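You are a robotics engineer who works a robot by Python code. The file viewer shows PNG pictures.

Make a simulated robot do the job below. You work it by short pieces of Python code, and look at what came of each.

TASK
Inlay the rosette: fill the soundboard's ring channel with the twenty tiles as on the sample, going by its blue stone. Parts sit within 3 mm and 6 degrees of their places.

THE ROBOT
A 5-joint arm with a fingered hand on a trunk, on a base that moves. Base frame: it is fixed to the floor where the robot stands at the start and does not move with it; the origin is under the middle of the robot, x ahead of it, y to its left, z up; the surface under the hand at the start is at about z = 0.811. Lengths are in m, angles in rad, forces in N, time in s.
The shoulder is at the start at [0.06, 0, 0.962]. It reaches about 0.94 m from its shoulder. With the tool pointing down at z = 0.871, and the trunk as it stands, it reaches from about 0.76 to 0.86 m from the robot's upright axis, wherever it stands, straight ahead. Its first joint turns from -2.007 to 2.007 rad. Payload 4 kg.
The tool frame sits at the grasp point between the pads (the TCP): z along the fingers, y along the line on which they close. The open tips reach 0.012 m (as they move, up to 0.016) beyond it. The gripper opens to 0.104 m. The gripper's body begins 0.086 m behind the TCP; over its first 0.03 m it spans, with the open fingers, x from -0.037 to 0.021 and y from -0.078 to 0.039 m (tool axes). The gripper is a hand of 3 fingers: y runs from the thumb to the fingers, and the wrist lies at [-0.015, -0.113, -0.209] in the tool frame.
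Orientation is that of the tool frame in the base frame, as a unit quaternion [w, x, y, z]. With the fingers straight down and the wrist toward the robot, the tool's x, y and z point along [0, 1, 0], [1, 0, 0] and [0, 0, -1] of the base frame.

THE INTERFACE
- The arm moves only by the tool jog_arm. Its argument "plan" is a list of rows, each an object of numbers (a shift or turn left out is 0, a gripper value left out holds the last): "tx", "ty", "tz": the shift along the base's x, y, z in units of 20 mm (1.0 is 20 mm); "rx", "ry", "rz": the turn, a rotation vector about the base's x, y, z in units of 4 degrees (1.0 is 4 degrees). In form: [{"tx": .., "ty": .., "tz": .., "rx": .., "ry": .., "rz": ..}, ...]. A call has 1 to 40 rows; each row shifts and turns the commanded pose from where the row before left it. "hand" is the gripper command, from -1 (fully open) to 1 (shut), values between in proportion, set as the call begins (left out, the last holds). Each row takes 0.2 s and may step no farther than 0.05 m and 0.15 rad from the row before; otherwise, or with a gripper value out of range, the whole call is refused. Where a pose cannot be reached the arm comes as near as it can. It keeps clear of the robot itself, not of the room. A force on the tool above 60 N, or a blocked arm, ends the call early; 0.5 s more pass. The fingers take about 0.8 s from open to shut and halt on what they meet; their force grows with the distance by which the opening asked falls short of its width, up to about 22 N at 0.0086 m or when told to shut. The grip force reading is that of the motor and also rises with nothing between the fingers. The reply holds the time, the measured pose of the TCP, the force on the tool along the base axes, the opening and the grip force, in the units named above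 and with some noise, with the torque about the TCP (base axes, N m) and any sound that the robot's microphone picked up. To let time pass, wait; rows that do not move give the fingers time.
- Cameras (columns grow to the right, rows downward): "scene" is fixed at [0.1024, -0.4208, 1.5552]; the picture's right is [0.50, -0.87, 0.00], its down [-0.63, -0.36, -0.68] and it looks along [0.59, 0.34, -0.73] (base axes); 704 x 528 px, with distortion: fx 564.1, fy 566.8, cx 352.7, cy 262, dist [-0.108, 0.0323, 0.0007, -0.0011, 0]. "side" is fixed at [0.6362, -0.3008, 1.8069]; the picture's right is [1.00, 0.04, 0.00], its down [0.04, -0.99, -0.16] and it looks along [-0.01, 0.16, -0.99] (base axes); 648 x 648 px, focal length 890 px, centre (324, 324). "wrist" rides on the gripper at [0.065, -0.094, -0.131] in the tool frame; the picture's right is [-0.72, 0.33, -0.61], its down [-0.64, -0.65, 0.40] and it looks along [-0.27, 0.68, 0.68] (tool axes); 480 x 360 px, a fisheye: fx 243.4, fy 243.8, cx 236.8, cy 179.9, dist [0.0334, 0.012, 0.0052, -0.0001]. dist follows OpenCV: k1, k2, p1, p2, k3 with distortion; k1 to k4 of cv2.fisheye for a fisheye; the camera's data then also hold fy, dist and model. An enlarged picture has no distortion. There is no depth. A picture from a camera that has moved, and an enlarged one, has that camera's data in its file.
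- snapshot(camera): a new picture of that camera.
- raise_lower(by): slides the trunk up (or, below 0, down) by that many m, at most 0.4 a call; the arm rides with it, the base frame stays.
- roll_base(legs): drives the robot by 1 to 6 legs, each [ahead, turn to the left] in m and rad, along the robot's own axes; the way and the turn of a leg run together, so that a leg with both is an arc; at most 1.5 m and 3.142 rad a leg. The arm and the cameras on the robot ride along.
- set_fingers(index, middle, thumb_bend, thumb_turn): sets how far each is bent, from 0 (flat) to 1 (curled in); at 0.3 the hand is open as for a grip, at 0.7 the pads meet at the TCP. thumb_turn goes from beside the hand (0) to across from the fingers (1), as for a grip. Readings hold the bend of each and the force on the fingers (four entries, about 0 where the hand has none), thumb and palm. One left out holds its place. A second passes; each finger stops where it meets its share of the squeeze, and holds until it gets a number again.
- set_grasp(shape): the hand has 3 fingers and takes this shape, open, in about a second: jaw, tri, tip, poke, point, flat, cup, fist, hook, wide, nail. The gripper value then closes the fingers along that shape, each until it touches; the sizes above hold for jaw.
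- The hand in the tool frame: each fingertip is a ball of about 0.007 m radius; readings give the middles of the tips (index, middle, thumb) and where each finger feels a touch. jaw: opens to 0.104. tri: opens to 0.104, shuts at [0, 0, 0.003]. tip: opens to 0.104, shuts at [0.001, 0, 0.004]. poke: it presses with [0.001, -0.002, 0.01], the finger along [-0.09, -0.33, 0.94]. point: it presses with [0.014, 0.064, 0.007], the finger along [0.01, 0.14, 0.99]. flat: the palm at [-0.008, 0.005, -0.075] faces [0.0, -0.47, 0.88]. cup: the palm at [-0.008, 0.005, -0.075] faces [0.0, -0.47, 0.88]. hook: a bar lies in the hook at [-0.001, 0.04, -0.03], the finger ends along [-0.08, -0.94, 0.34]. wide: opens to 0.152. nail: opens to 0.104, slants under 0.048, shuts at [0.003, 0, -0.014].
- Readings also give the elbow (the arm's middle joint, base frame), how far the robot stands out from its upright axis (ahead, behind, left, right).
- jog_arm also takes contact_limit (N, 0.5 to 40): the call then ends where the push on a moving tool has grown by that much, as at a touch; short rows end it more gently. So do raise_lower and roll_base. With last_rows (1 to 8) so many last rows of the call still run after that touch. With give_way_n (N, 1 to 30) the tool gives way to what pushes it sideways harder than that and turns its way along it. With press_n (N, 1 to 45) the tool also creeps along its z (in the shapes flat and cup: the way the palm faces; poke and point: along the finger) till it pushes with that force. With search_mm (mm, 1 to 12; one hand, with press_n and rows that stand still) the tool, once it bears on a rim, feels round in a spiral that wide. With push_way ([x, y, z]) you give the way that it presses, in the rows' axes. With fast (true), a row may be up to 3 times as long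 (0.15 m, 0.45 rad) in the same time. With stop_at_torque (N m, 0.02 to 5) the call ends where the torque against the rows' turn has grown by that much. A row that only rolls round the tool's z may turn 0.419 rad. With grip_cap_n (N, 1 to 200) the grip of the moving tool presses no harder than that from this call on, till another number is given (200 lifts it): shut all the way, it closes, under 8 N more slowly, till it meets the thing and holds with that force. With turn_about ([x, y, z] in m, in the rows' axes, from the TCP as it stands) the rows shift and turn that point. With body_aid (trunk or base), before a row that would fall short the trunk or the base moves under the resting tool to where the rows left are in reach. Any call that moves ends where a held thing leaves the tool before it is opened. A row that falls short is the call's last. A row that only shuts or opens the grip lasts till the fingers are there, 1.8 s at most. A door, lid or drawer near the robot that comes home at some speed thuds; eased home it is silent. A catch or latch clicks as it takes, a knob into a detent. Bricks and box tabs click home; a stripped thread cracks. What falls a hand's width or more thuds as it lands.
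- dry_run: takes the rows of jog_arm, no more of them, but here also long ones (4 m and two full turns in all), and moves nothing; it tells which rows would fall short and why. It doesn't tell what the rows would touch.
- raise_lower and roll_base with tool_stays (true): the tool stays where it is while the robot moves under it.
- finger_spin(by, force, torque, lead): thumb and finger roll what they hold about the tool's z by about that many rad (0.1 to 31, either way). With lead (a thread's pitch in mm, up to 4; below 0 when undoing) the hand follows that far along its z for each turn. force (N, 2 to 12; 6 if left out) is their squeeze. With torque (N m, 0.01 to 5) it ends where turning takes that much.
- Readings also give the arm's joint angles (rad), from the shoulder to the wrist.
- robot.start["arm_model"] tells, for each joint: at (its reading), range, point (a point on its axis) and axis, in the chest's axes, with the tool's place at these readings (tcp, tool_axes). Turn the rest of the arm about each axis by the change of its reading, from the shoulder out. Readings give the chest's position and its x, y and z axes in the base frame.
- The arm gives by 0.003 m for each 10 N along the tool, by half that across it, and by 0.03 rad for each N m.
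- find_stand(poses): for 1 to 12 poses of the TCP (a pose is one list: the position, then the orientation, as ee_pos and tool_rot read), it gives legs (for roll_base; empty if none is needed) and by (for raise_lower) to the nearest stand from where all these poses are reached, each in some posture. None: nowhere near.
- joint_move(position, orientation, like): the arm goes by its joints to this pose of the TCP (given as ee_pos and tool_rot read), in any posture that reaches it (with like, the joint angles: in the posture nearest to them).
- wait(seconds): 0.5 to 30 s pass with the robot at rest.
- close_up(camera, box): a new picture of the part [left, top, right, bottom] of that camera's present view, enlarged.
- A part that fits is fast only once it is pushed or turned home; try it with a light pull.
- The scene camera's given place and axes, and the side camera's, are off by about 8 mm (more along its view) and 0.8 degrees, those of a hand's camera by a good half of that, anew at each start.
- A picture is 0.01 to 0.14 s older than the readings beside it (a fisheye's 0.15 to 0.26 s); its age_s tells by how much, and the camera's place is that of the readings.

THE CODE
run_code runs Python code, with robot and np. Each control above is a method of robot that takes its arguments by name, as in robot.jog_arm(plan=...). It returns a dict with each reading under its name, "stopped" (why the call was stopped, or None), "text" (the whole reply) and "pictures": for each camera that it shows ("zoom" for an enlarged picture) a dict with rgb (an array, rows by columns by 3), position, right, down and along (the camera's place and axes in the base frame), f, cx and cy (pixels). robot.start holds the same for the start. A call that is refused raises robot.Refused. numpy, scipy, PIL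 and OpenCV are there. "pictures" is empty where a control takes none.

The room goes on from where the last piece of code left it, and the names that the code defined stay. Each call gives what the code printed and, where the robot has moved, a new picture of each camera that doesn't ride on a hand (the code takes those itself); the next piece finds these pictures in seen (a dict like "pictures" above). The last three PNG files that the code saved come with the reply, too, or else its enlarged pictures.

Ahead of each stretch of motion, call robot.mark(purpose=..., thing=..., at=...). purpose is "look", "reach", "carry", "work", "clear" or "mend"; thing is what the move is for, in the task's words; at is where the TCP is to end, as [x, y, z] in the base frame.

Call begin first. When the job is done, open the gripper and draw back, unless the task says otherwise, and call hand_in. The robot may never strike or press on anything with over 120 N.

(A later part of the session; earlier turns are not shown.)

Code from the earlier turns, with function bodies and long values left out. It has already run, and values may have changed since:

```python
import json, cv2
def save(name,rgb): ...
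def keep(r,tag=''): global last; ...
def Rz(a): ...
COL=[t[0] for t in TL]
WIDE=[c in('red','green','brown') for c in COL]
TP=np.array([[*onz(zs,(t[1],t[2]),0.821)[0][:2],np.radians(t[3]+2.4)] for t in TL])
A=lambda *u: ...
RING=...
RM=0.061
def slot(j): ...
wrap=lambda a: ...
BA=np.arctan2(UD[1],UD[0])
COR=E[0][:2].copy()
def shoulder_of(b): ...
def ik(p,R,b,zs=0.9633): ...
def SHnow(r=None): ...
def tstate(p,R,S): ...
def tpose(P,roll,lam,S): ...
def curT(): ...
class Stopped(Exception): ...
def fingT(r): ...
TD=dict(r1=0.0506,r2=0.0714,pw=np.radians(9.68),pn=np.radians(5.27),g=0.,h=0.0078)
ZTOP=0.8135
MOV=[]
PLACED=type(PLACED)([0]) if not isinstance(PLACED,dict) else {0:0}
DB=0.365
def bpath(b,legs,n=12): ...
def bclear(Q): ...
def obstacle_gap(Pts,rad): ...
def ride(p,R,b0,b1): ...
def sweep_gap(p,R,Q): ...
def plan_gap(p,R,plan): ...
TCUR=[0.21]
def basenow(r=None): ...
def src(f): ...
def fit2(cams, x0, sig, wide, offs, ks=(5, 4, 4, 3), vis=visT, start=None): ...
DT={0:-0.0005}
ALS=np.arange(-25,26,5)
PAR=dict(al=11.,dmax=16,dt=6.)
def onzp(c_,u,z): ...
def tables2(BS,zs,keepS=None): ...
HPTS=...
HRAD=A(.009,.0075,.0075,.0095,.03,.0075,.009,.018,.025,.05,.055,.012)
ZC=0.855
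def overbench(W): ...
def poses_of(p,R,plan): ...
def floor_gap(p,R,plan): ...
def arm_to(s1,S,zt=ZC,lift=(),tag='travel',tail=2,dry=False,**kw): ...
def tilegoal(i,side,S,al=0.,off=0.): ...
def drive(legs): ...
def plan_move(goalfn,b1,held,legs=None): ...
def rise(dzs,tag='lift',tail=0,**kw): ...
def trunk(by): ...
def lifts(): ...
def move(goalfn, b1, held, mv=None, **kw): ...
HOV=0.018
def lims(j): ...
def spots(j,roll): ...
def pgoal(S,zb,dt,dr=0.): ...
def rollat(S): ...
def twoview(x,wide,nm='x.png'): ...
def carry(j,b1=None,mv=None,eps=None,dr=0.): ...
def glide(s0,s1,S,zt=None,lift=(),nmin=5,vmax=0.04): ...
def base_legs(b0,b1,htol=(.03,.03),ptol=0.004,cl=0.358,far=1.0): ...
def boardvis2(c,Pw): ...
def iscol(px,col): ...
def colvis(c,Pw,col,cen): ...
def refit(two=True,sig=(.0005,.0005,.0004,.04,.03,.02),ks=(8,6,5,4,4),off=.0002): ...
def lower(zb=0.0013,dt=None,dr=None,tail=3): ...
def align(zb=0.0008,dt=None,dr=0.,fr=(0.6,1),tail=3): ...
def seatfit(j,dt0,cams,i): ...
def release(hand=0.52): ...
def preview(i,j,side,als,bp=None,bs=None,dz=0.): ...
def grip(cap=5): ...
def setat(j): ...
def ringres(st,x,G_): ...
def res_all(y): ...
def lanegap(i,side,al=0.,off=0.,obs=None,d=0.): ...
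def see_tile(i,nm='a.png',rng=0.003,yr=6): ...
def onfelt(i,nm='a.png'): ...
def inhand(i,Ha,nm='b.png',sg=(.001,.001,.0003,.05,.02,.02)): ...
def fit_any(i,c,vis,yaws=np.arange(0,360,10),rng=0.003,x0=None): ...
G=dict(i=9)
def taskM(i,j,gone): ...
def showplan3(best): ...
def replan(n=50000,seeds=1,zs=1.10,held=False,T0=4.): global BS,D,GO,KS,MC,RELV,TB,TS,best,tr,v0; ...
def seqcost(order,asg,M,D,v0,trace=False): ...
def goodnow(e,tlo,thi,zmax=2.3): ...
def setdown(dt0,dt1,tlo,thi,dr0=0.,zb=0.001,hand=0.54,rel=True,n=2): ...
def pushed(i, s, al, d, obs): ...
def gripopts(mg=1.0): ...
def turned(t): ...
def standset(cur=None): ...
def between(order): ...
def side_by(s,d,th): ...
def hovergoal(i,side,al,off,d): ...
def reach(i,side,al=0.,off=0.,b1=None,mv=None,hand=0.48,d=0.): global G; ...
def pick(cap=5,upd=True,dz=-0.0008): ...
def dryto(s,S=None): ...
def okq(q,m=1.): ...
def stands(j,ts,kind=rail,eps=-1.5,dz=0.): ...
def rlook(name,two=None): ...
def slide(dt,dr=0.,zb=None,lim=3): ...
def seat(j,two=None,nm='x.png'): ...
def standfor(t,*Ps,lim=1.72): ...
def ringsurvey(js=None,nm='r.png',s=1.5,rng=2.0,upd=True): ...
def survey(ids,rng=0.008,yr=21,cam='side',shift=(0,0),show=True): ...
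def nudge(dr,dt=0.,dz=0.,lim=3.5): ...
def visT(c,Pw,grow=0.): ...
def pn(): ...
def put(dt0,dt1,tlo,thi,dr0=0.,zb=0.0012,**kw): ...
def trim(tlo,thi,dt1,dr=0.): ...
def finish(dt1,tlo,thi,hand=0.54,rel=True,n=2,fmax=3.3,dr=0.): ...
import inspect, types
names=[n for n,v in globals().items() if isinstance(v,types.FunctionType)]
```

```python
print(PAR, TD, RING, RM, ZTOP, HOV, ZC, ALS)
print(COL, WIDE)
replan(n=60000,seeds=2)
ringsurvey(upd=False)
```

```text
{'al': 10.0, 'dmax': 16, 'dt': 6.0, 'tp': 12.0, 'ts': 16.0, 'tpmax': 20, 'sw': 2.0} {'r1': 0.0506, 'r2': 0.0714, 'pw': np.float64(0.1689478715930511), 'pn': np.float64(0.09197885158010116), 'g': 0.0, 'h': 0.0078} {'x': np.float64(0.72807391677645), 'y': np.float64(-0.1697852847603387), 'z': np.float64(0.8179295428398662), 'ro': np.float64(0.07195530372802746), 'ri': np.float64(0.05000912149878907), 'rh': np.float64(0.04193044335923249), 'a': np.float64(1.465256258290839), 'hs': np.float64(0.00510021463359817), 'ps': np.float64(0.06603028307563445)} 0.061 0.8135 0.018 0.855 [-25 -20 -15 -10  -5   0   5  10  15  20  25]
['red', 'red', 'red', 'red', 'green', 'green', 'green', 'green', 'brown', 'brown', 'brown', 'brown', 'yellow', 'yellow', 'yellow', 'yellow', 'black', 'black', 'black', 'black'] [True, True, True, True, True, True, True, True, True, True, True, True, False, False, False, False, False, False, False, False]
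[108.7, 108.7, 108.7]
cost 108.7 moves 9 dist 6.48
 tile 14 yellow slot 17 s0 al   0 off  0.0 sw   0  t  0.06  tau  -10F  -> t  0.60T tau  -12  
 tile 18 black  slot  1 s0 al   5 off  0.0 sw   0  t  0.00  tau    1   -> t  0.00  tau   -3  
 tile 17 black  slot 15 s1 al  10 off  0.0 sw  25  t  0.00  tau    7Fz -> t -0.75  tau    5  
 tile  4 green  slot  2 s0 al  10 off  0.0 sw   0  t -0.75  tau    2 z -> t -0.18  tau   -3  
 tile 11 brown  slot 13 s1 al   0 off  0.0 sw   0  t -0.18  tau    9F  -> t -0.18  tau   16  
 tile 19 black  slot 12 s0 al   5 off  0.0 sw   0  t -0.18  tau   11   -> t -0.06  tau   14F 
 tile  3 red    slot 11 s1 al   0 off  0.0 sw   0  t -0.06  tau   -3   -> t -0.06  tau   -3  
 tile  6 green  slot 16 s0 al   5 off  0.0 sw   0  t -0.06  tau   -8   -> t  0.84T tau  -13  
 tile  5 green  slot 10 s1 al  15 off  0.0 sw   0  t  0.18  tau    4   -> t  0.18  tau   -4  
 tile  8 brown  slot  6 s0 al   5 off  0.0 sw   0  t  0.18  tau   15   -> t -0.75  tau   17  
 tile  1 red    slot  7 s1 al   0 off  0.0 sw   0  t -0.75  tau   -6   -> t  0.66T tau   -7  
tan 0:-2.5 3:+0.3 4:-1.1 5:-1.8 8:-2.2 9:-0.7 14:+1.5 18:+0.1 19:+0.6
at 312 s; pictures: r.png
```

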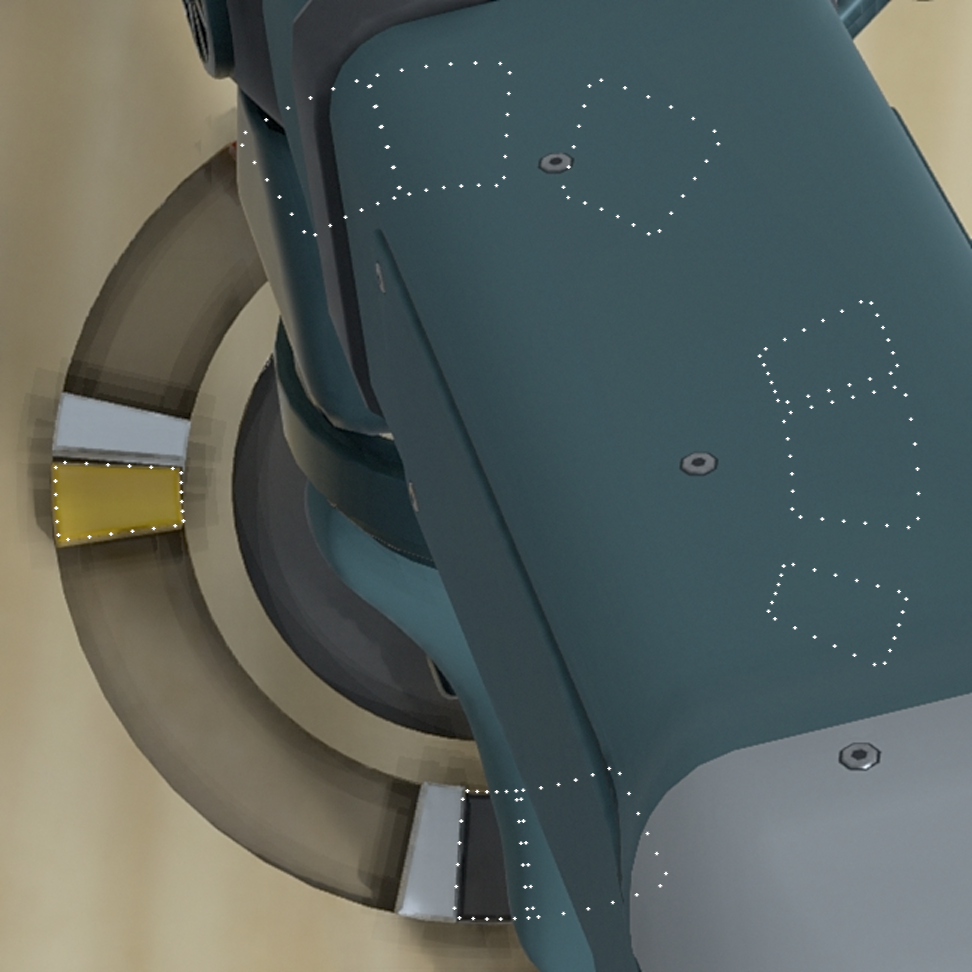

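```python
import dis
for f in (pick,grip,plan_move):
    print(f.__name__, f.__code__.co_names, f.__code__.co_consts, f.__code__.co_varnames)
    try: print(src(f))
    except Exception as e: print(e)
a=robot.snapshot(camera='side')['pictures']['side']['rgb']; b=robot.snapshot(camera='scene')['pictures']['scene']['rgb']
save('a.png',cv2.resize(a,None,fx=1.5,fy=1.5)); save('b.png',cv2.resize(b,None,fx=1.5,fy=1.5))
print(last['joint angles'], basenow())
for t in (0.0,0.06,0.12,0.18): 
    print(t); preview(14,17,0,(0,5,-5),standfor(t,TP[14]),turned(0.60))
```

```text
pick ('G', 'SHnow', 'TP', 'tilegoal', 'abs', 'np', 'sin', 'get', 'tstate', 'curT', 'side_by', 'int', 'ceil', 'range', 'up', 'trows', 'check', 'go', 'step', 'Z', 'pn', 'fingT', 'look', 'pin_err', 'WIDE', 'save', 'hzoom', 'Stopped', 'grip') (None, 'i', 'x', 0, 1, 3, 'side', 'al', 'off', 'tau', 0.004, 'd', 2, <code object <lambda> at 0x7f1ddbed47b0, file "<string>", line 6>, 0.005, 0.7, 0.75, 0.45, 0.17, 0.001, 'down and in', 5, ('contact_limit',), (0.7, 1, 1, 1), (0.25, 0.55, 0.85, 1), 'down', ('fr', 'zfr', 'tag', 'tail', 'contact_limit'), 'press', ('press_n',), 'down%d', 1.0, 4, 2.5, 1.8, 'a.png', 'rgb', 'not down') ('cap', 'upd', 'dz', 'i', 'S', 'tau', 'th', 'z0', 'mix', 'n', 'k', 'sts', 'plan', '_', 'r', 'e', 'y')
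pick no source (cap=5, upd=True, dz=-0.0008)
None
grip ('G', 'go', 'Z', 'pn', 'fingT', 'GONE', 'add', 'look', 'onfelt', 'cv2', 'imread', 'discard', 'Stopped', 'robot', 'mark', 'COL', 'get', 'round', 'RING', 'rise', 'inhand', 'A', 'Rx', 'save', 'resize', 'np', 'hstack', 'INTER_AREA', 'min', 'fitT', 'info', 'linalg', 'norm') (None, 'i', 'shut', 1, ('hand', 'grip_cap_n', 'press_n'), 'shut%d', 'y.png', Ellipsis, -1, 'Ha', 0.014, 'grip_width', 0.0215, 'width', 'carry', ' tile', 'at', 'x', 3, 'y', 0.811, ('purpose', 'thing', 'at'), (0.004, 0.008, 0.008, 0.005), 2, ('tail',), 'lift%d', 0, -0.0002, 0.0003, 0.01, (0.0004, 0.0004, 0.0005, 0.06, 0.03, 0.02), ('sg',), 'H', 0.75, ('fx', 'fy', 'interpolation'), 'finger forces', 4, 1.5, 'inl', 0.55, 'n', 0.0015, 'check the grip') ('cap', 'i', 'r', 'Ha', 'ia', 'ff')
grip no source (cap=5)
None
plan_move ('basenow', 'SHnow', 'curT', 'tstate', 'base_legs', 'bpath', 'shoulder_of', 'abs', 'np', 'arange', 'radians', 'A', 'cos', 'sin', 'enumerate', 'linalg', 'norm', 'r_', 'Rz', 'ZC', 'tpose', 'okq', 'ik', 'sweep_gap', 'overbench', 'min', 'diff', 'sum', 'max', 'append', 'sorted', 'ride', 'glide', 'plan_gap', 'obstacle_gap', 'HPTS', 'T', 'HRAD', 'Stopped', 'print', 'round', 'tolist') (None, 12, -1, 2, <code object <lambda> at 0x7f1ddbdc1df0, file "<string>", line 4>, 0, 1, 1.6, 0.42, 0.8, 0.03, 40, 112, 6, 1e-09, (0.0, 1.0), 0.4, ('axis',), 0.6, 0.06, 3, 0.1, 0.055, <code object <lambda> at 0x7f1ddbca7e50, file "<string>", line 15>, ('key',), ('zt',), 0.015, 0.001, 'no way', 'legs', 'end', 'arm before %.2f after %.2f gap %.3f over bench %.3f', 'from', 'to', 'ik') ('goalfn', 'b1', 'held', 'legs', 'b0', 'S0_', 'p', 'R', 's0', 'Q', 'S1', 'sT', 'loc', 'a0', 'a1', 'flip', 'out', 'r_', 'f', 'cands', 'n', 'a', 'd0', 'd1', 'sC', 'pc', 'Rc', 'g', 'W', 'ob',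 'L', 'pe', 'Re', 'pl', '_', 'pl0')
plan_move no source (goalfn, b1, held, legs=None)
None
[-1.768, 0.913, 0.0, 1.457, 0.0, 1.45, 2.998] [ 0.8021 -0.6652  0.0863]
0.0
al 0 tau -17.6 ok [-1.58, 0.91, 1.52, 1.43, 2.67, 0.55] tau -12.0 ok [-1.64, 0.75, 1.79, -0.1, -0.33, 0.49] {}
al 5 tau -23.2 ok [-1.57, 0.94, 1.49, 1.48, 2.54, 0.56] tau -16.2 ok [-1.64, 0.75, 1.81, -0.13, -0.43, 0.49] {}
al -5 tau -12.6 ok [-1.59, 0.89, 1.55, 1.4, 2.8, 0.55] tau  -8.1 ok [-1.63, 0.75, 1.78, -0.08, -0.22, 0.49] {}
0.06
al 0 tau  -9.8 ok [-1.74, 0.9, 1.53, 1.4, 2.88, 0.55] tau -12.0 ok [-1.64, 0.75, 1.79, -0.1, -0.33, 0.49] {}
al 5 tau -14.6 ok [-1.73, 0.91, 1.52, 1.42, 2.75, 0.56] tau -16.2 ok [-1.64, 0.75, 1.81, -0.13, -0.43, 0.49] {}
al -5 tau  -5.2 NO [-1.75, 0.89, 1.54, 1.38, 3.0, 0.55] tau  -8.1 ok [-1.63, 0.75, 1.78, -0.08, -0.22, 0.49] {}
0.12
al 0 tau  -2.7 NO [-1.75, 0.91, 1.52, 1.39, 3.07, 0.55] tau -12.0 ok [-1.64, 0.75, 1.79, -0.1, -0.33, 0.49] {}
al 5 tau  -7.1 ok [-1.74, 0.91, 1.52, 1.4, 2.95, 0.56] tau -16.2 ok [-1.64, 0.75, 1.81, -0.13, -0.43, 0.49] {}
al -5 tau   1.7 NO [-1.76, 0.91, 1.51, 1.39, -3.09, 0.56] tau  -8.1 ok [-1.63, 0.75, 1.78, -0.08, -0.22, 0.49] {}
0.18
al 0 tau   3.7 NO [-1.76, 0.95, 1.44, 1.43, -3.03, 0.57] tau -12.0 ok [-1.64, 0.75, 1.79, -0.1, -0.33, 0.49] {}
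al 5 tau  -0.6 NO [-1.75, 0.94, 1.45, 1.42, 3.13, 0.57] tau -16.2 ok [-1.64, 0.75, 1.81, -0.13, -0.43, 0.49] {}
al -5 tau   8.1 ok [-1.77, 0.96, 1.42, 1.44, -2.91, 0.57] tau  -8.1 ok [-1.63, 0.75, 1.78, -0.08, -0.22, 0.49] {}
at 312 s; pictures: a.png, b.png
```

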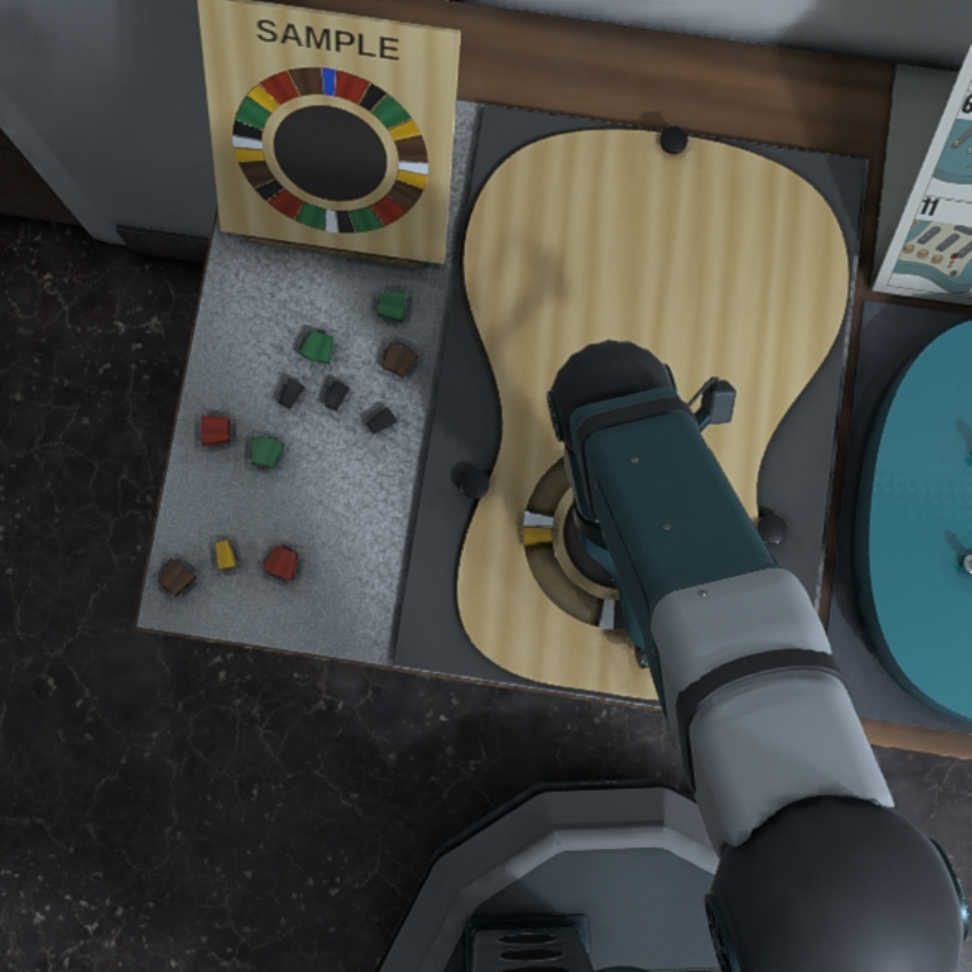

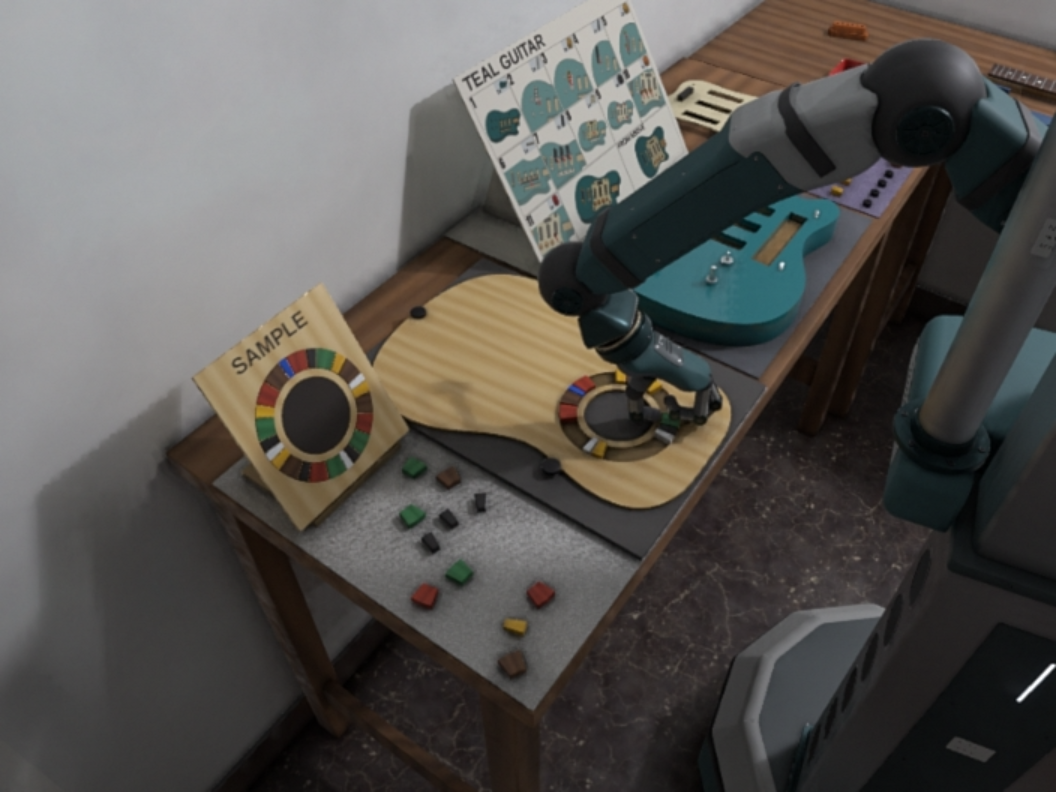

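```python
print(last['text'])
print([ (j['range']) for j in robot.start['arm_model']['joints']] if isinstance(robot.start['arm_model'],dict) and 'joints' in robot.start['arm_model'] else robot.start['arm_model'])
for t in (0.075,0.09): 
    for t2 in (0.66,0.72,0.78):
        print(t,t2); preview(14,17,0,(0,),standfor(t,TP[14]),turned(t2))
```

```text
clock: 311.8
ee_pos: [0.7467, -0.2285, 0.8108]
tool_rot: [0.023, 0.979, 0.197, -0.04]
wrist_force: [0.6, -0.2, -0.3]
mean force: [-0.16, -0.16, 0.09]
wrist_torque: [-0.01, -0.02, 0.02]
grip_width: 0.0238
finger_force: 0.0
shape: nail
bend: [0.71, 0.93, 0.5, 1.0]
finger forces: [0.1, 0.1, 0.0, 0.1, 0.0, 0.0]
fingertips: [[0.0028, 0.0195, -0.0137], [-0.0091, -0.0039, -0.0482], [0.002, -0.0203, -0.0145]]
joint angles: [-1.768, 0.913, 0.0, 1.457, 0.0, 1.45, 2.998]
elbow: [0.7785, -0.3827, 1.2471]
joints allow a turn about the tool's z of: [0.0, 0.0]
trunk travel left (down, up): [-0.581, 0.409]
robot x, y, heading: [0.8037, -0.6666, 0.082]
stands out: [0.286, 0.286, 0.615, 0.326]
chest position: [0.8021, -0.6652, 1.068]
chest axes: [[0.9963, 0.0862, 0.0], [-0.0862, 0.9963, -0.0003], [-0.0001, 0.0003, 1.0]]
stops so far: 2, the hardest at 61 N
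{'at': [-0.00698, -0.04957, 0.0, 1.78547, 0.0, 0.76009, 0.00576], 'range': [[-1.95477, 1.95477], [-0.31416, 2.70526], [0.0, 0.0], [0.03491, 2.56563], [0.0, 0.0], [-2.00713, 2.00713], [-3.00197, 3.00197]], 'point': [[0.06, -0.0001, -0.0999], [0.06, -0.0001, 0.0001], [0.0549, -0.0001, 0.1018], [0.0805, 0.0, 0.3409], [0.1986, 0.0009, 0.3591], [0.4364, 0.0025, 0.3195], [0.4785, 0.0028, 0.2636]], 'axis': [[0.0, 0.0001, -1.0], [-0.007, 1.0, 0.0001], [0.0, 0.0, 0.0], [-0.007, 1.0, 0.0001], [0.0, 0.0, 0.0], [-0.007, 1.0, 0.0001], [0.6018, 0.0043, -0.7987]], 'slides': [False, False, False, False, False, False, False], 'tcp': [0.5498, 0.0186, 0.1103], 'tool_axes': [[-0.0024, 1.0, 0.0035], [1.0, 0.0024, 0.0], [0.0, 0.0035, -1.0]]}
0.075 0.66
al 0 tau  -7.9 ok [-1.74, 0.9, 1.54, 1.39, 2.93, 0.55] tau  -8.5 ok [-1.66, 0.82, 1.65, -0.01, -0.23, 0.53] {}
0.075 0.72
al 0 tau  -7.9 ok [-1.74, 0.9, 1.54, 1.39, 2.93, 0.55] tau  -5.5 ok [-1.67, 0.9, 1.47, 0.09, -0.15, 0.56] {}
0.075 0.78
al 0 tau  -7.9 ok [-1.74, 0.9, 1.54, 1.39, 2.93, 0.55] tau  -2.8 ok [-1.68, 1.0, 1.27, 0.2, -0.07, 0.6] {}
0.09 0.66
al 0 tau  -6.1 ok [-1.75, 0.9, 1.53, 1.39, 2.98, 0.55] tau  -8.5 ok [-1.66, 0.82, 1.65, -0.01, -0.23, 0.53] {}
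0.09 0.72
al 0 tau  -6.1 ok [-1.75, 0.9, 1.53, 1.39, 2.98, 0.55] tau  -5.5 ok [-1.67, 0.9, 1.47, 0.09, -0.15, 0.56] {}
0.09 0.78
al 0 tau  -6.1 ok [-1.75, 0.9, 1.53, 1.39, 2.98, 0.55] tau  -2.8 ok [-1.68, 1.0, 1.27, 0.2, -0.07, 0.6] {}
at 312 s; pictures: none, as the robot has not moved
```

```python
b1=standfor(0.07,TP[14]); print(b1)
mv=plan_move(hovergoal(14,0,0,0,0),b1,False)
```

```text
[ 0.4041 -0.6254 -0.078 ]
legs [[-0.182, -0.249], [-0.215, 0.054]] end [ 0.408 -0.629 -0.108] arm before 0.01 after 0.00 gap 0.089 over bench 0.048 from [ 0.74 -0.24] to [ 0.43 -0.2 ] ik [-1.78  0.87  1.52  1.43  2.92  0.56 -0.  ]
at 312 s; pictures: none, as the robot has not moved
```

```python
reach(14,0,al=0,b1=b1,mv=mv,hand=0.48); TCUR[0]=0.07
print(basenow(), last['joint angles'])
```

```text
swing rows 5 gap 0.085 floor 9.000
swing t 313.2 rows 5 F [0.6, -0.3, 0.6] ff [0.0, 0.1, 0.0] w 0.0268  
drive 3.2 s [ 0.4111 -0.6278 -0.1126] off [ 3.   1.8 -0.3] ff [0.1, 0.0] 
   travel rows 3 gap 0.150 floor 9.000
travel t 317.4 rows 5 F [-0.4, -0.6, 0.0] ff [0.0, 0.0, 0.1] w 0.0268  
   hover14 fit (191, 0.28) dx [-1.3  1.   0.3  1.9  0.4  1. ] reading-located [ 1.1  2.  -0.1]
   tile 14 moved [0.15 0.15] 0.6 [58, 58] [58]
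   pin err along 0.43 across -1.65 z 16.97 [-0.36  0.  ]
   tau -7.8 lanes {} ik [-1.79  0.91  1.51  1.4   2.93  0.56 -0.  ]
[ 0.411  -0.6278 -0.113 ] [-1.796, 0.874, 0.0, 1.518, 0.0, 1.429, 2.934]
at 317 s; pictures: scene, side, a.png
```

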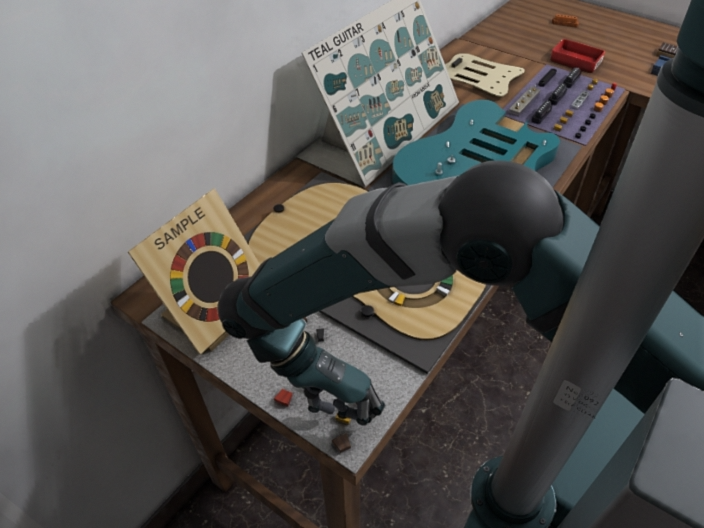

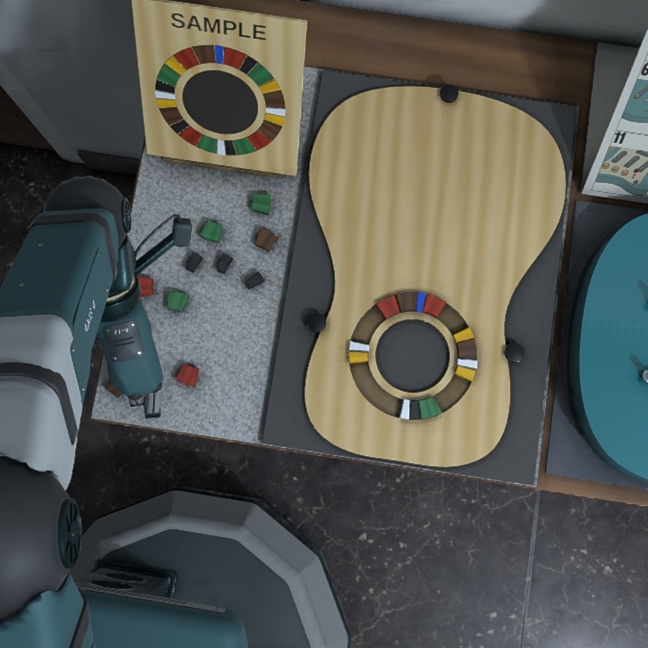

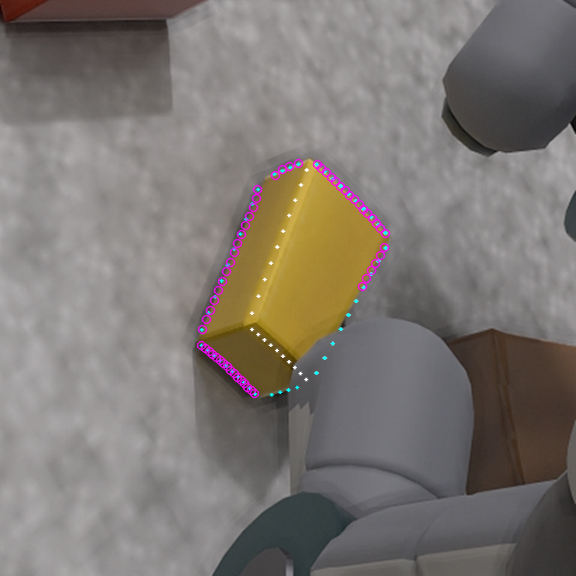

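```python
ringsurvey(upd=False)
setat(17); pick()
```

```text
tan 0:-0.5 3:+0.7 4:-0.4 5:-0.9 8:-0.0 9:-0.1 14:+1.5 18:-1.1 19:-0.8
   step [  1.62   1.01 -17.19] [ 1.23 -0.1 ]
down t 318.6 rows 4 F [-0.5, 0.7, 0.3] ff [0.0, 0.1, 0.0] w 0.0268  
press t 319.4 rows 3 F [-0.5, -0.2, 3.8] ff [3.4, 0.1, 0.7] w 0.0274  
   mot 0.0 I [1.3, 20.8, -12.8] T [2.0, -22.1, -15.5] touch [[6.8, 15.9, -7.1], None, [4.2, -21.6, -8.0]]
   down14 fit (153, 0.33) dx [-0.5 -0.1 -0.8  2.1 -1.1  0.8] reading-located [ 0.6  1.5 -1.1]
   pin err along -0.07 across 1.08 z -1.50 [-0.25 -0.1 ]
shut t 320.5 rows 3 F [0.2, 0.9, 3.1] ff [5.7, 0.1, 5.0] w 0.0195  
   mot 5.2 I [3.3, 16.6, -15.0] T [1.6, -16.7, -15.8] touch [[3.2, 11.0, -11.3], None, [2.2, -12.1, -11.8]]
   shut14 fit (153, 0.35) dx [-0.2  0.2 -0.1  1.8 -0.9  1.1] reading-located [ 0.8  1.7 -0.2]
   on felt ([0.55, -2.3, -17.18], [1.6, 8.0, -0.7]) [30, 30] [32]
lift t 321.9 rows 6 F [0.7, 0.3, -0.1] ff [2.4, 0.0, 2.4] w 0.0178  
   mot 3.6 I [3.1, 15.6, -13.3] T [3.2, -17.9, -16.1] touch [[2.5, 9.4, -13.9], None, [2.8, -11.4, -14.6]]
   lift14 fit (181, 0.28) dx [-0.9 -2.  -0.3  3.2  0.   0.9] reading-located [-0.3  1.5 -1.7]
   held ([0.87, -2.45, -16.52], [2.2, 8.0, 1.2]) [32, 32] [32]
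at 322 s; pictures: scene, side, r.png, y.png
```

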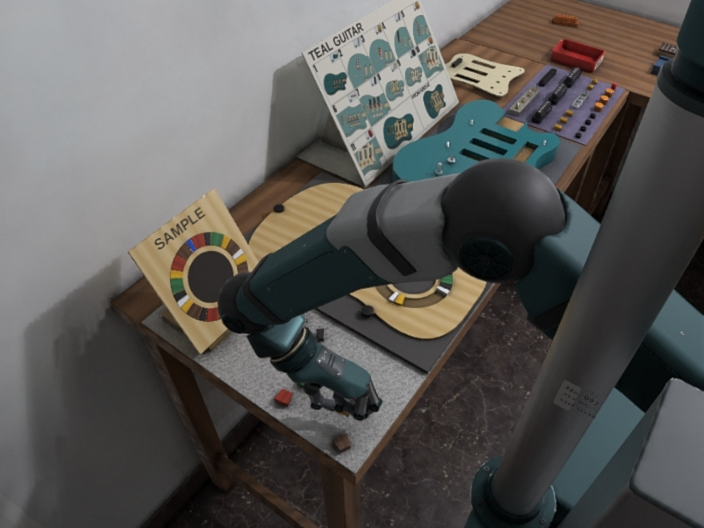

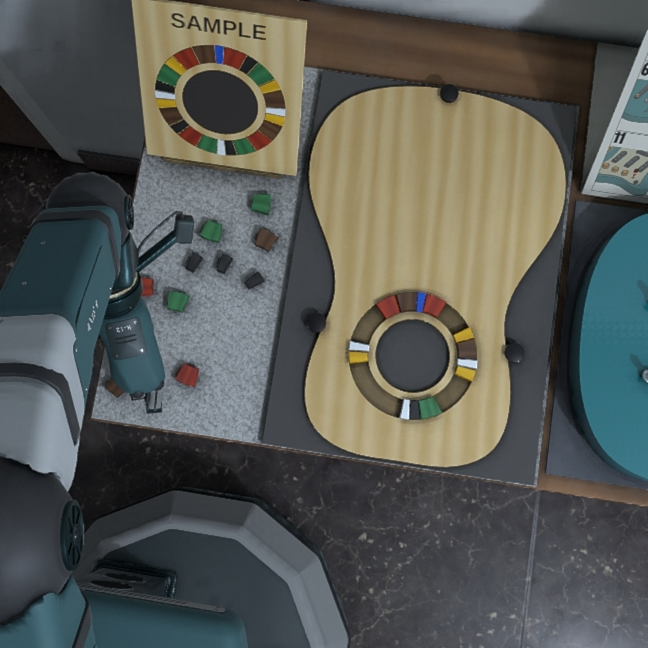

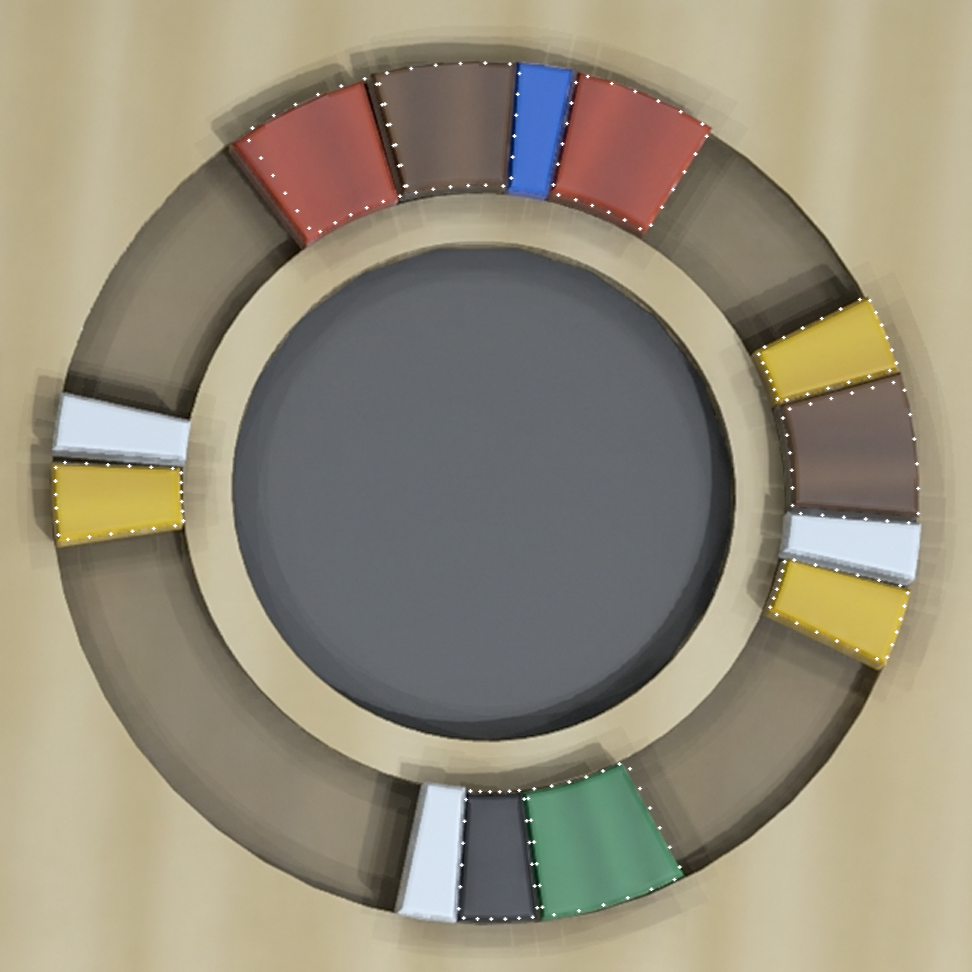

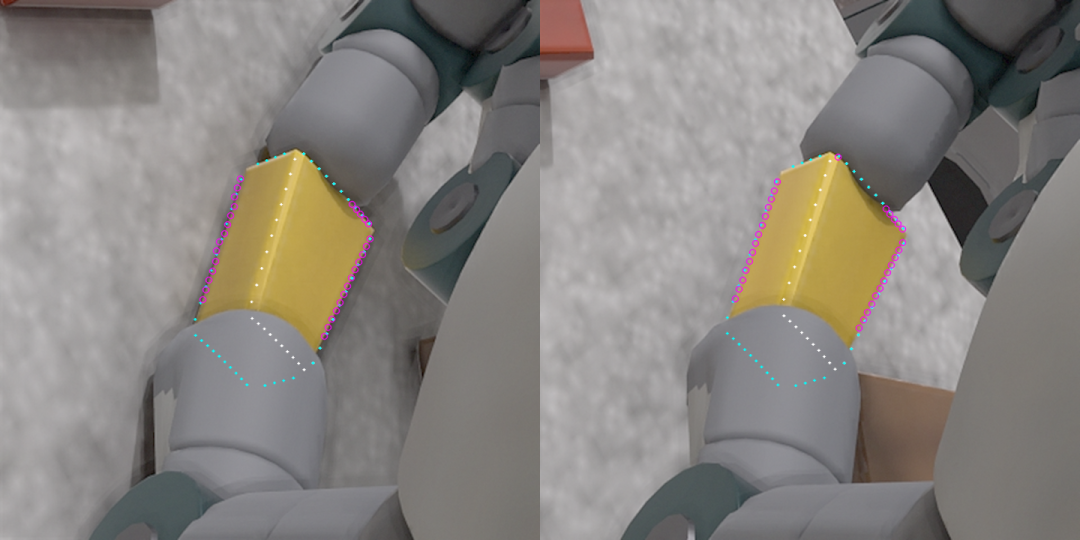

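```python
stands(17,(0.62,0.65,0.68,0.71),turned)
b1=turned(0.665); G['j']=17; G['eps']=np.radians(-1.5)
lg=base_legs(basenow(),b1,far=0.42); print(lg)
mv=plan_move(lambda S:pgoal(S,0.009,0.004),None,True,legs=lg)
print(lims(17),spots(17,0))
```

```text
t 0.62 tau -11.7 roll -3.5 ok [-1.65  0.77  1.75 -0.08 -0.32  0.5 ]
t 0.65 tau -9.9 roll -1.7 ok [-1.65  0.81  1.67 -0.03 -0.27  0.52]
t 0.68 tau -8.3 roll -0.1 ok [-1.66  0.85  1.59  0.02 -0.23  0.54]
t 0.71 tau -6.8 roll 1.5 ok [-1.67  0.89  1.51  0.07 -0.18  0.56]
[[ 0.3791 -0.1649]
 [ 0.2153  0.7444]]
Traceback (most recent call last):
  File "code260", line 4, in <module>
    mv=plan_move(lambda S:pgoal(S,0.009,0.004),None,True,legs=lg)
Stopped: no way
at 322 s; pictures: none, as the robot has not moved
```

```python
out=[];ln=None
for ins in dis.get_instructions(plan_move):
    if ins.positions.lineno!=ln: ln=ins.positions.lineno; out.append('\n%s:'%ln)
    if ins.opname in('RESUME','PUSH_NULL','PRECALL','CACHE','POP_TOP','EXTENDED_ARG','MAKE_CELL','LOAD_CLOSURE'): continue
    a=ins.argrepr.replace('NULL + ','').replace('NULL|self + ','')
    out.append(('='+a) if ins.opname.startswith('STORE') else (a[:22] if a and not ins.opname.startswith('POP_J') else ins.opname.replace('POP_JUMP_','J').replace('BINARY_SUBSCR','[]').replace('BUILD_','B')+(str(ins.arg) if ins.opname=='CALL' else '')))
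print(' '.join(out))
```

```text
1: 
2: basenow + NULL CALL0 =b0 SHnow + NULL CALL0 =S0_ curT + NULL CALL0 UNPACK_SEQUENCE =p, R tstate + NULL p, R S0_ CALL3 =s0 
3: legs JIF_NOT_NONE base_legs + NULL b0, b1 CALL2 to L2 legs =legs bpath + NULL b0, legs 12 CALL3 =Q shoulder_of + NULL Q -1 [] CALL1 =S1, S0_ 2 [] S1 2 = goalfn S1 CALL1 =sT 
4: <code object <lambda>  MAKE_FUNCTION =loc 
5: loc s0 0 [] Q 0 [] CALL2 loc sT 0 [] Q -1 [] CALL2 =a1, a0 abs + NULL sT 1 [] s0 1 [] - CALL1 1.6 > =flip BLIST =out 
6: a0, a1 BLIST np arange + NULL|self 0.42 0.8 0.03 CALL3 GET_ITER r_ f SWAP BLIST SWAP GET_ITER to L6 =r_ np radians + NULL|self np arange + NULL|self 40 112 6 CALL3 CALL1 GET_ITER GET_ITER to L5 =f r_ A + NULL np cos + NULL|self f CALL1 np sin + NULL|self f CALL1 CALL2 * LIST_APPEND to L4 END_FOR to L3 END_FOR SWAP =f =r_ + =cands 
7: enumerate + NULL cands CALL1 GET_ITER to L20 UNPACK_SEQUENCE =n =a 
8: np linalg norm + NULL|self a a0 - CALL1 np linalg norm + NULL|self a a1 - CALL1 =d1 =d0 d0 d0 d1 + 1e-09 + / =f 
9: flip TO_BOOL JIF_FALSE (0.0, 1.0) to L9 f BTUPLE GET_ITER to L19 =f 
10: np r_ b0 None 2 BINARY_SLICE Rz + NULL b0 2 [] CALL1 None 2 BSLICE None 2 BSLICE BTUPLE [] a @ + ZC BTUPLE [] s0 1 [] sT 1 [] s0 1 [] - f * + s0 2 [] sT 2 [] s0 2 [] - f * + BTUPLE =sC tpose + NULL BLIST sC LIST_EXTEND S0_ LIST_APPEND INTRINSIC_LIST_TO_TUPL CALL_FUNCTION_EX UNPACK_SEQUENCE =pc =Rc 
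11: okq + NULL ik + NULL pc Rc b0, S0_ 2 [] CALL4 0.4 CALL2 TO_BOOL JIF_TRUE to L10 
12: sweep_gap + NULL pc Rc Q CALL3 UNPACK_SEQUENCE =g =W overbench + NULL W CALL1 min + NULL|self CALL0 =ob 
13: np linalg norm + NULL|self np diff + NULL|self W 0 ('axis',) CALL_KW 1 ('axis',) CALL_KW sum + NULL|self CALL0 0.6 * d0 + d1 + 0.06 n 1 > * + held TO_BOOL JIF_FALSE 3 max + NULL 0 0.03 ob - CALL2 * to L13 0 + flip TO_BOOL JIF_FALSE 0.1 d0 d1 bool(>) JIF_FALSE 1 f - to L15 f * to L17 0 + =L 
14: g 0.055 bool(>) JIF_TRUE to L10 out append + NULL|self L sC g ob W d0 d1 BTUPLE CALL1 to L10 
9: END_FOR to L7 
7: END_FOR 
15: sorted + NULL out <code object <lambda>  MAKE_FUNCTION ('key',) CALL_KW GET_ITER to L23 UNPACK_SEQUENCE =L =sC =g =ob =W =d0 =d1 
16: tpose + NULL BLIST sC LIST_EXTEND S0_ LIST_APPEND INTRINSIC_LIST_TO_TUPL CALL_FUNCTION_EX UNPACK_SEQUENCE =pc =Rc ride + NULL pc Rc Q 0 [] Q -1 [] CALL4 UNPACK_SEQUENCE =pe =Re glide + NULL tstate + NULL pe Re S1 CALL3 sT, S1 ZC ('zt',) CALL_KW UNPACK_SEQUENCE =pl =_ glide + NULL s0 sC S0_ ZC ('zt',) CALL_KW UNPACK_SEQUENCE =pl0 =_ 
17: min + NULL plan_gap + NULL pe Re pl CALL3 plan_gap + NULL p, R pl0 CALL3 CALL2 min + NULL 0.015 obstacle_gap + NULL tpose + NULL BLIST sT LIST_EXTEND S1 LIST_APPEND INTRINSIC_LIST_TO_TUPL CALL_FUNCTION_EX 0 [] HPTS tpose + NULL BLIST sT LIST_EXTEND S1 LIST_APPEND INTRINSIC_LIST_TO_TUPL CALL_FUNCTION_EX 1 [] T @ + HRAD CALL2 0.001 - obstacle_gap + NULL p HPTS R T @ + HRAD CALL2 0.001 - CALL3 bool(>) JIF_TRUE to L21 to L24 
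15: END_FOR 
18: Stopped + NULL 'no way' CALL1 RAISE_VARARGS 
19: print + NULL 'legs' np round + NULL|self legs 3 CALL2 tolist + NULL|self CALL0 'end' Q -1 [] round + NULL|self 3 CALL1 'arm before %.2f after d0 d1 g ob BTUPLE % 'from' W 0 None 2 BSLICE BTUPLE [] round + NULL|self 2 CALL1 'to' W -1 None 2 BSLICE BTUPLE [] round + NULL|self 2 CALL1 'ik' ik + NULL BLIST tpose + NULL BLIST sT LIST_EXTEND S1 LIST_APPEND INTRINSIC_LIST_TO_TUPL CALL_FUNCTION_EX LIST_EXTEND Q -1 [] LIST_APPEND S1 2 [] LIST_APPEND INTRINSIC_LIST_TO_TUPL CALL_FUNCTION_EX round + NULL|self 2 CALL1 CALL11 
20: legs sC BTUPLE RETURN_VALUE 
None: SWAP 
6: SWAP =f =r_ RERAISE
at 322 s; pictures: none, as the robot has not moved
```

```python
def plan_move(goalfn,b1,held,legs=None,dbg=False,fs=None):
    b0=basenow(); S0_=SHnow(); p,R=curT(); s0=tstate(p,R,S0_)
    legs=base_legs(b0,b1) if legs is None else legs; Q=bpath(b0,legs,12); S1=shoulder_of(Q[-1]); S1[2]=S0_[2]; sT=goalfn(S1)
    loc=lambda P,b:Rz(-b[2])[:2,:2]@(P[:2]-b[:2]); a0,a1=loc(s0[0],Q[0]),loc(sT[0],Q[-1]); flip=abs(sT[1]-s0[1])>1.6; out=[]; why={'ik':0,'sweep':0,'glide':0}
    cands=[a0,a1]+[r_*A(np.cos(f),np.sin(f)) for r_ in np.arange(.36,.8,.03) for f in np.radians(np.arange(40,112,6))]
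    for n,a in enumerate(cands):
        d0,d1=np.linalg.norm(a-a0),np.linalg.norm(a-a1); f=d0/(d0+d1+1e-9)
        for f in fs or ((0.,1.) if flip else (f,)):
            sC=(np.r_[b0[:2]+Rz(b0[2])[:2,:2]@a,ZC],s0[1]+(sT[1]-s0[1])*f,s0[2]+(sT[2]-s0[2])*f); pc,Rc=tpose(*sC,S0_)
            if not okq(ik(pc,Rc,b0,S0_[2]),.4): why['ik']+=1; continue
            g,W=sweep_gap(pc,Rc,Q); ob=overbench(W).min()
            L=np.linalg.norm(np.diff(W,axis=0),axis=1).sum()*.6+d0+d1+.06*(n>1)+(3*max(0,.03-ob) if held else 0)+(.1*(1-f if d0>d1 else f) if flip else 0)
            if g>.055: out.append((L,sC,g,ob,W,d0,d1))
            else: why['sweep']+=1
    pT,RT=tpose(*sT,S1); need=min(.015,obstacle_gap(pT+HPTS@RT.T,HRAD)-.001,obstacle_gap(p+HPTS@R.T,HRAD)-.001)
    for L,sC,g,ob,W,d0,d1 in sorted(out,key=lambda t:t[0]):
        pc,Rc=tpose(*sC,S0_); pe,Re=ride(pc,Rc,Q[0],Q[-1]); pl,_=glide(tstate(pe,Re,S1),sT,S1,zt=ZC); pl0,_=glide(s0,sC,S0_,zt=ZC)
        g1,g0=plan_gap(pe,Re,pl),plan_gap(p,R,pl0)
        if dbg: print(round(L,2),sC[0].round(2),round(sC[1],2),round(g,3),round(ob,3),round(g0,3),round(g1,3))
        if min(g0,g1)>need: break
        why['glide']+=1
    else: raise Stopped('no way %s need %.3f'%(why,need))
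    print('legs',np.round(legs,3).tolist(),'end',Q[-1].round(3),'arm before %.2f after %.2f gap %.3f over bench %.3f'%(d0,d1,g,ob),'from',W[0,:2].round(2),'to',W[-1,:2].round(2),'roll',np.round([s0[1],sC[1],sT[1]],2),'rows',len(pl0),len(pl),'ik',ik(pT,RT,Q[-1],S1[2]).round(2))
    return legs,sC
import builtins
mv=plan_move(lambda S:pgoal(S,0.009,0.004),None,True,legs=lg,dbg=True)
```

```text
Traceback (most recent call last):
  File "code263", line 26, in <module>
    mv=plan_move(lambda S:pgoal(S,0.009,0.004),None,True,legs=lg,dbg=True)
  File "code263", line 22, in plan_move
    else: raise Stopped('no way %s need %.3f'%(why,need))
          ^^^^^^^^^^^^^^^^^^^^^^^^^^^^^^^^^^^^^^^^^^^^^^^
Stopped: no way {'ik': 145, 'sweep': 219, 'glide': 0} need 0.015
at 322 s; pictures: none, as the robot has not moved
```

```python
def sweeps(goalfn,legs,top=6,z=None):
    b0=basenow(); S0_=SHnow(); p,R=curT(); s0=tstate(p,R,S0_); Q=bpath(b0,legs,12); S1=shoulder_of(Q[-1]); S1[2]=S0_[2]; sT=goalfn(S1); o=[]
    loc=lambda P,b:Rz(-b[2])[:2,:2]@(P[:2]-b[:2]); a0,a1=loc(s0[0],Q[0]),loc(sT[0],Q[-1])
    for a in [a0,a1]+[r_*A(np.cos(f),np.sin(f)) for r_ in np.arange(.33,.7,.03) for f in np.radians(np.arange(70,112,3))]:
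        for f in (0,1):
            sC=(np.r_[b0[:2]+Rz(b0[2])[:2,:2]@a,z or ZC],s0[1]+(sT[1]-s0[1])*f,s0[2]+(sT[2]-s0[2])*f); pc,Rc=tpose(*sC,S0_)
            if not okq(ik(pc,Rc,b0,S0_[2]),.4): continue
            g,W=sweep_gap(pc,Rc,Q); k=np.argmin([obstacle_gap(a_+HPTS@B.T,HRAD) for a_,B in [ride(pc,Rc,Q[0],q) for q in Q]])
            o.append((round(g,3),round(np.hypot(*a),2),round(np.degrees(np.arctan2(a[1],a[0]))),f,round(overbench(W).min(),3),W[k,:2].round(2).tolist()))
    print(np.round(legs,3).tolist(),Q[-1].round(3))
    for t in o[:2]+sorted(o,reverse=True)[:top]: print('  ',*t)
gfn=lambda S:pgoal(S,0.009,0.004)
sweeps(gfn,lg)
print([ (m['tag'],np.round(m['base'],2).tolist()) for m in MOV if m['tag'] in('swing','travel')][-24:])
print(DB,COR,BA)
```

```text
[[0.379, -0.165], [0.215, 0.744]] [ 0.992 -0.682  0.467]
   -0.004 0.43 93 0 -0.019 [0.87, -0.29]
   -0.0 0.43 93 1 -0.008 [0.88, -0.28]
   0.037 0.48 103 0 -0.03 [0.8, -0.23]
   0.036 0.51 103 0 -0.033 [0.81, -0.2]
   0.035 0.54 103 0 -0.039 [0.81, -0.17]
   0.019 0.48 100 0 -0.012 [0.83, -0.23]
   0.017 0.51 100 0 -0.007 [0.83, -0.2]
   0.015 0.54 100 0 -0.012 [0.84, -0.17]
[('travel', [0.61, -0.64, 0.61]), ('travel', [0.61, -0.64, 0.61]), ('swing', [0.61, -0.64, 0.61]), ('travel', [-0.0, -0.07, -1.64]), ('travel', [-0.0, -0.07, -1.64]), ('travel', [-0.0, -0.07, -1.64]), ('travel', [-0.0, -0.07, -1.64]), ('swing', [-0.0, -0.07, -1.64]), ('travel', [0.48, -0.64, -0.12]), ('swing', [0.48, -0.64, -0.12]), ('travel', [0.67, -0.66, -0.08]), ('travel', [0.56, -0.65, 0.1]), ('travel', [0.05, -0.42, -1.1]), ('swing', [0.05, -0.42, -1.1]), ('travel', [0.46, -0.64, -0.13]), ('travel', [0.89, -0.67, 0.25]), ('travel', [0.89, -0.67, 0.25]), ('swing', [0.89, -0.67, 0.25]), ('travel', [0.01, -0.23, -1.45]), ('travel',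 [0.01, -0.23, -1.45]), ('swing', [0.01, -0.23, -1.45]), ('travel', [0.8, -0.67, 0.08]), ('swing', [0.8, -0.67, 0.08]), ('travel', [0.41, -0.63, -0.11])]
0.365 [ 0.3713 -0.2552] -0.10127172132593806
at 322 s; pictures: none, as the robot has not moved
```

```python
from scipy.optimize import fsolve
def two_legs(b0,b1,a1):
    def F(x):
        e=bpath(b0,[[a1,x[0]],[x[1],x[2]]],2)[-1]-b1; return [e[0],e[1],wrap(e[2])]
    L=np.hypot(*(b1[:2]-b0[:2]))*np.sign(a1); x=fsolve(F,[0,L-a1,wrap(b1[2]-b0[2])]); return np.array([[a1,x[0]],[x[1],x[2]]])
for a1 in (0.1,0.17,0.24,0.3):
    l=two_legs(basenow(),b1-[0,0,0.03],a1); c1,c2=bclear(bpath(basenow(),l,12)); print('clear',c1.min().round(3),c1.max().round(3)); sweeps(gfn,l,top=4)
```

```text
clear 0.365 0.443
[[0.1, -0.454], [0.515, 1.033]] [ 0.996 -0.686  0.467]
   0.047 0.43 93 0 -0.024 [0.78, -0.32]
   0.062 0.43 93 1 -0.013 [0.78, -0.31]
   0.12 0.48 103 0 -0.033 [0.43, -0.16]
   0.114 0.51 97 1 0.024 [0.71, -0.26]
   0.112 0.48 100 0 -0.016 [0.68, -0.22]
   0.1 0.54 97 1 0.02 [0.5, -0.09]
clear 0.365 0.437
[[0.17, -0.386], [0.441, 0.965]] [ 0.996 -0.686  0.467]
   0.047 0.43 93 0 -0.022 [0.78, -0.32]
   0.062 0.43 93 1 -0.012 [0.78, -0.31]
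   0.111 0.48 103 0 -0.033 [0.7, -0.22]
   0.11 0.51 97 1 0.024 [0.76, -0.2]
   0.099 0.54 97 1 0.02 [0.78, -0.17]
   0.096 0.51 103 0 -0.033 [0.44, -0.13]
clear 0.365 0.429
[[0.24, -0.317], [0.367, 0.897]] [ 0.996 -0.686  0.467]
   0.047 0.43 93 0 -0.022 [0.78, -0.32]
   0.062 0.43 93 1 -0.012 [0.78, -0.31]
   0.086 0.48 103 0 -0.033 [0.74, -0.23]
   0.081 0.51 103 0 -0.033 [0.74, -0.2]
   0.076 0.51 97 1 0.024 [0.8, -0.2]
   0.072 0.54 103 0 -0.039 [0.45, -0.1]
clear 0.365 0.422
[[0.3, -0.258], [0.304, 0.838]] [ 0.996 -0.686  0.467]
   0.023 0.43 93 0 -0.022 [0.83, -0.29]
   0.04 0.43 93 1 -0.012 [0.84, -0.29]
   0.068 0.48 103 0 -0.033 [0.77, -0.23]
   0.065 0.51 103 0 -0.033 [0.77, -0.2]
   0.056 0.39 94 1 -0.046 [0.82, -0.32]
   0.055 0.54 103 0 -0.039 [0.78, -0.17]
at 322 s; pictures: none, as the robot has not moved
```

```python
lg=two_legs(basenow(),b1-[0,0,0.02],0.17)
mv=plan_move(gfn,None,True,legs=lg)
_spots=spots
def carry(j,b1=None,mv=None,eps=None,dr=0.,dt=None,zb=0.009):
    G['j']=j; G['eps']=np.radians(-1.5 if eps is None else eps); G['dr']=dr; t=slot(j)
    robot.mark(purpose='carry',thing=COL[G['i']]+' tile',at=[round(t[0],3),round(t[1],3),0.811])
    r=move(lambda S:pgoal(S,zb,spots(j,rollat(S))[0] if dt is None else dt,dr),b1,True,mv); fingT(r)
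    rlook('hover%d'%j); S=SHnow(); print('   spots',np.round(np.array(spots(j,rollat(S)))*1000,2),'ik',ik(*tpose(*pgoal(S,0,0),S),basenow(),S[2]).round(2))
```

```text
legs [[0.17, -0.393], [0.442, 0.983]] end [ 0.996 -0.686  0.477] arm before 0.11 after 0.10 gap 0.068 over bench 0.049 from [ 0.44 -0.08] to [ 0.72 -0.22] roll [-2.92  0.32  0.32] rows 35 5 ik [-1.69  0.81  1.64 -0.01 -0.32  0.53  0.  ]
at 322 s; pictures: none, as the robot has not moved
```

```python
G['two']=True
carry(17,b1,mv,eps=-1.5,dt=0.0042); TCUR[0]=0.665
```

```text
swing rows 35 gap 0.100 floor 0.014
swing t 329.2 rows 35 F [-0.7, 0.5, -1.0] ff [2.3, 0.1, 2.3] w 0.0178  
drive 4.1 s [ 0.9931 -0.6816  0.4785] off [-2.8  3.8  0.1] ff [3.1, 3.2] 
   travel rows 5 gap 0.120 floor 0.008
travel t 334.8 rows 7 F [0.6, -0.2, 0.5] ff [4.1, 0.0, 4.1] w 0.0172  
   mot 3.4 I [3.1, 15.6, -13.3] T [2.1, -17.0, -14.8] touch [[1.0, 9.7, -12.1], None, [1.9, -10.8, -14.4]]
   hover17 fit (141, 0.31) dx [-0.7 -2.3  0.4  1.9 -4.4  1.4] reading-located [ 2.9 -0.6 -1. ]
   held ([0.71, -1.89, -16.31], [3.3, 6.3, 1.5]) {'inl': 57, 'n': [32, 30], 'off': [[-0.06, 0.16]], 'bias': [-0.8, -0.7], 'sd': [0.15, 0.19, 0.19, 0.71, 1.6, 0.91]}
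    {'rad': 0.84, 'tan': 4.27, 'yaw': -0.5, 'roll': -5.5, 'pitch': 1.5, 'z': [8.5, 9.2, 10.1, 9.7]}
   spots [   1.72   -1.25 9000.  ] ik [-1.68  0.82  1.65 -0.02 -0.26  0.53  0.  ]
at 335 s; pictures: scene, side, x.png
```

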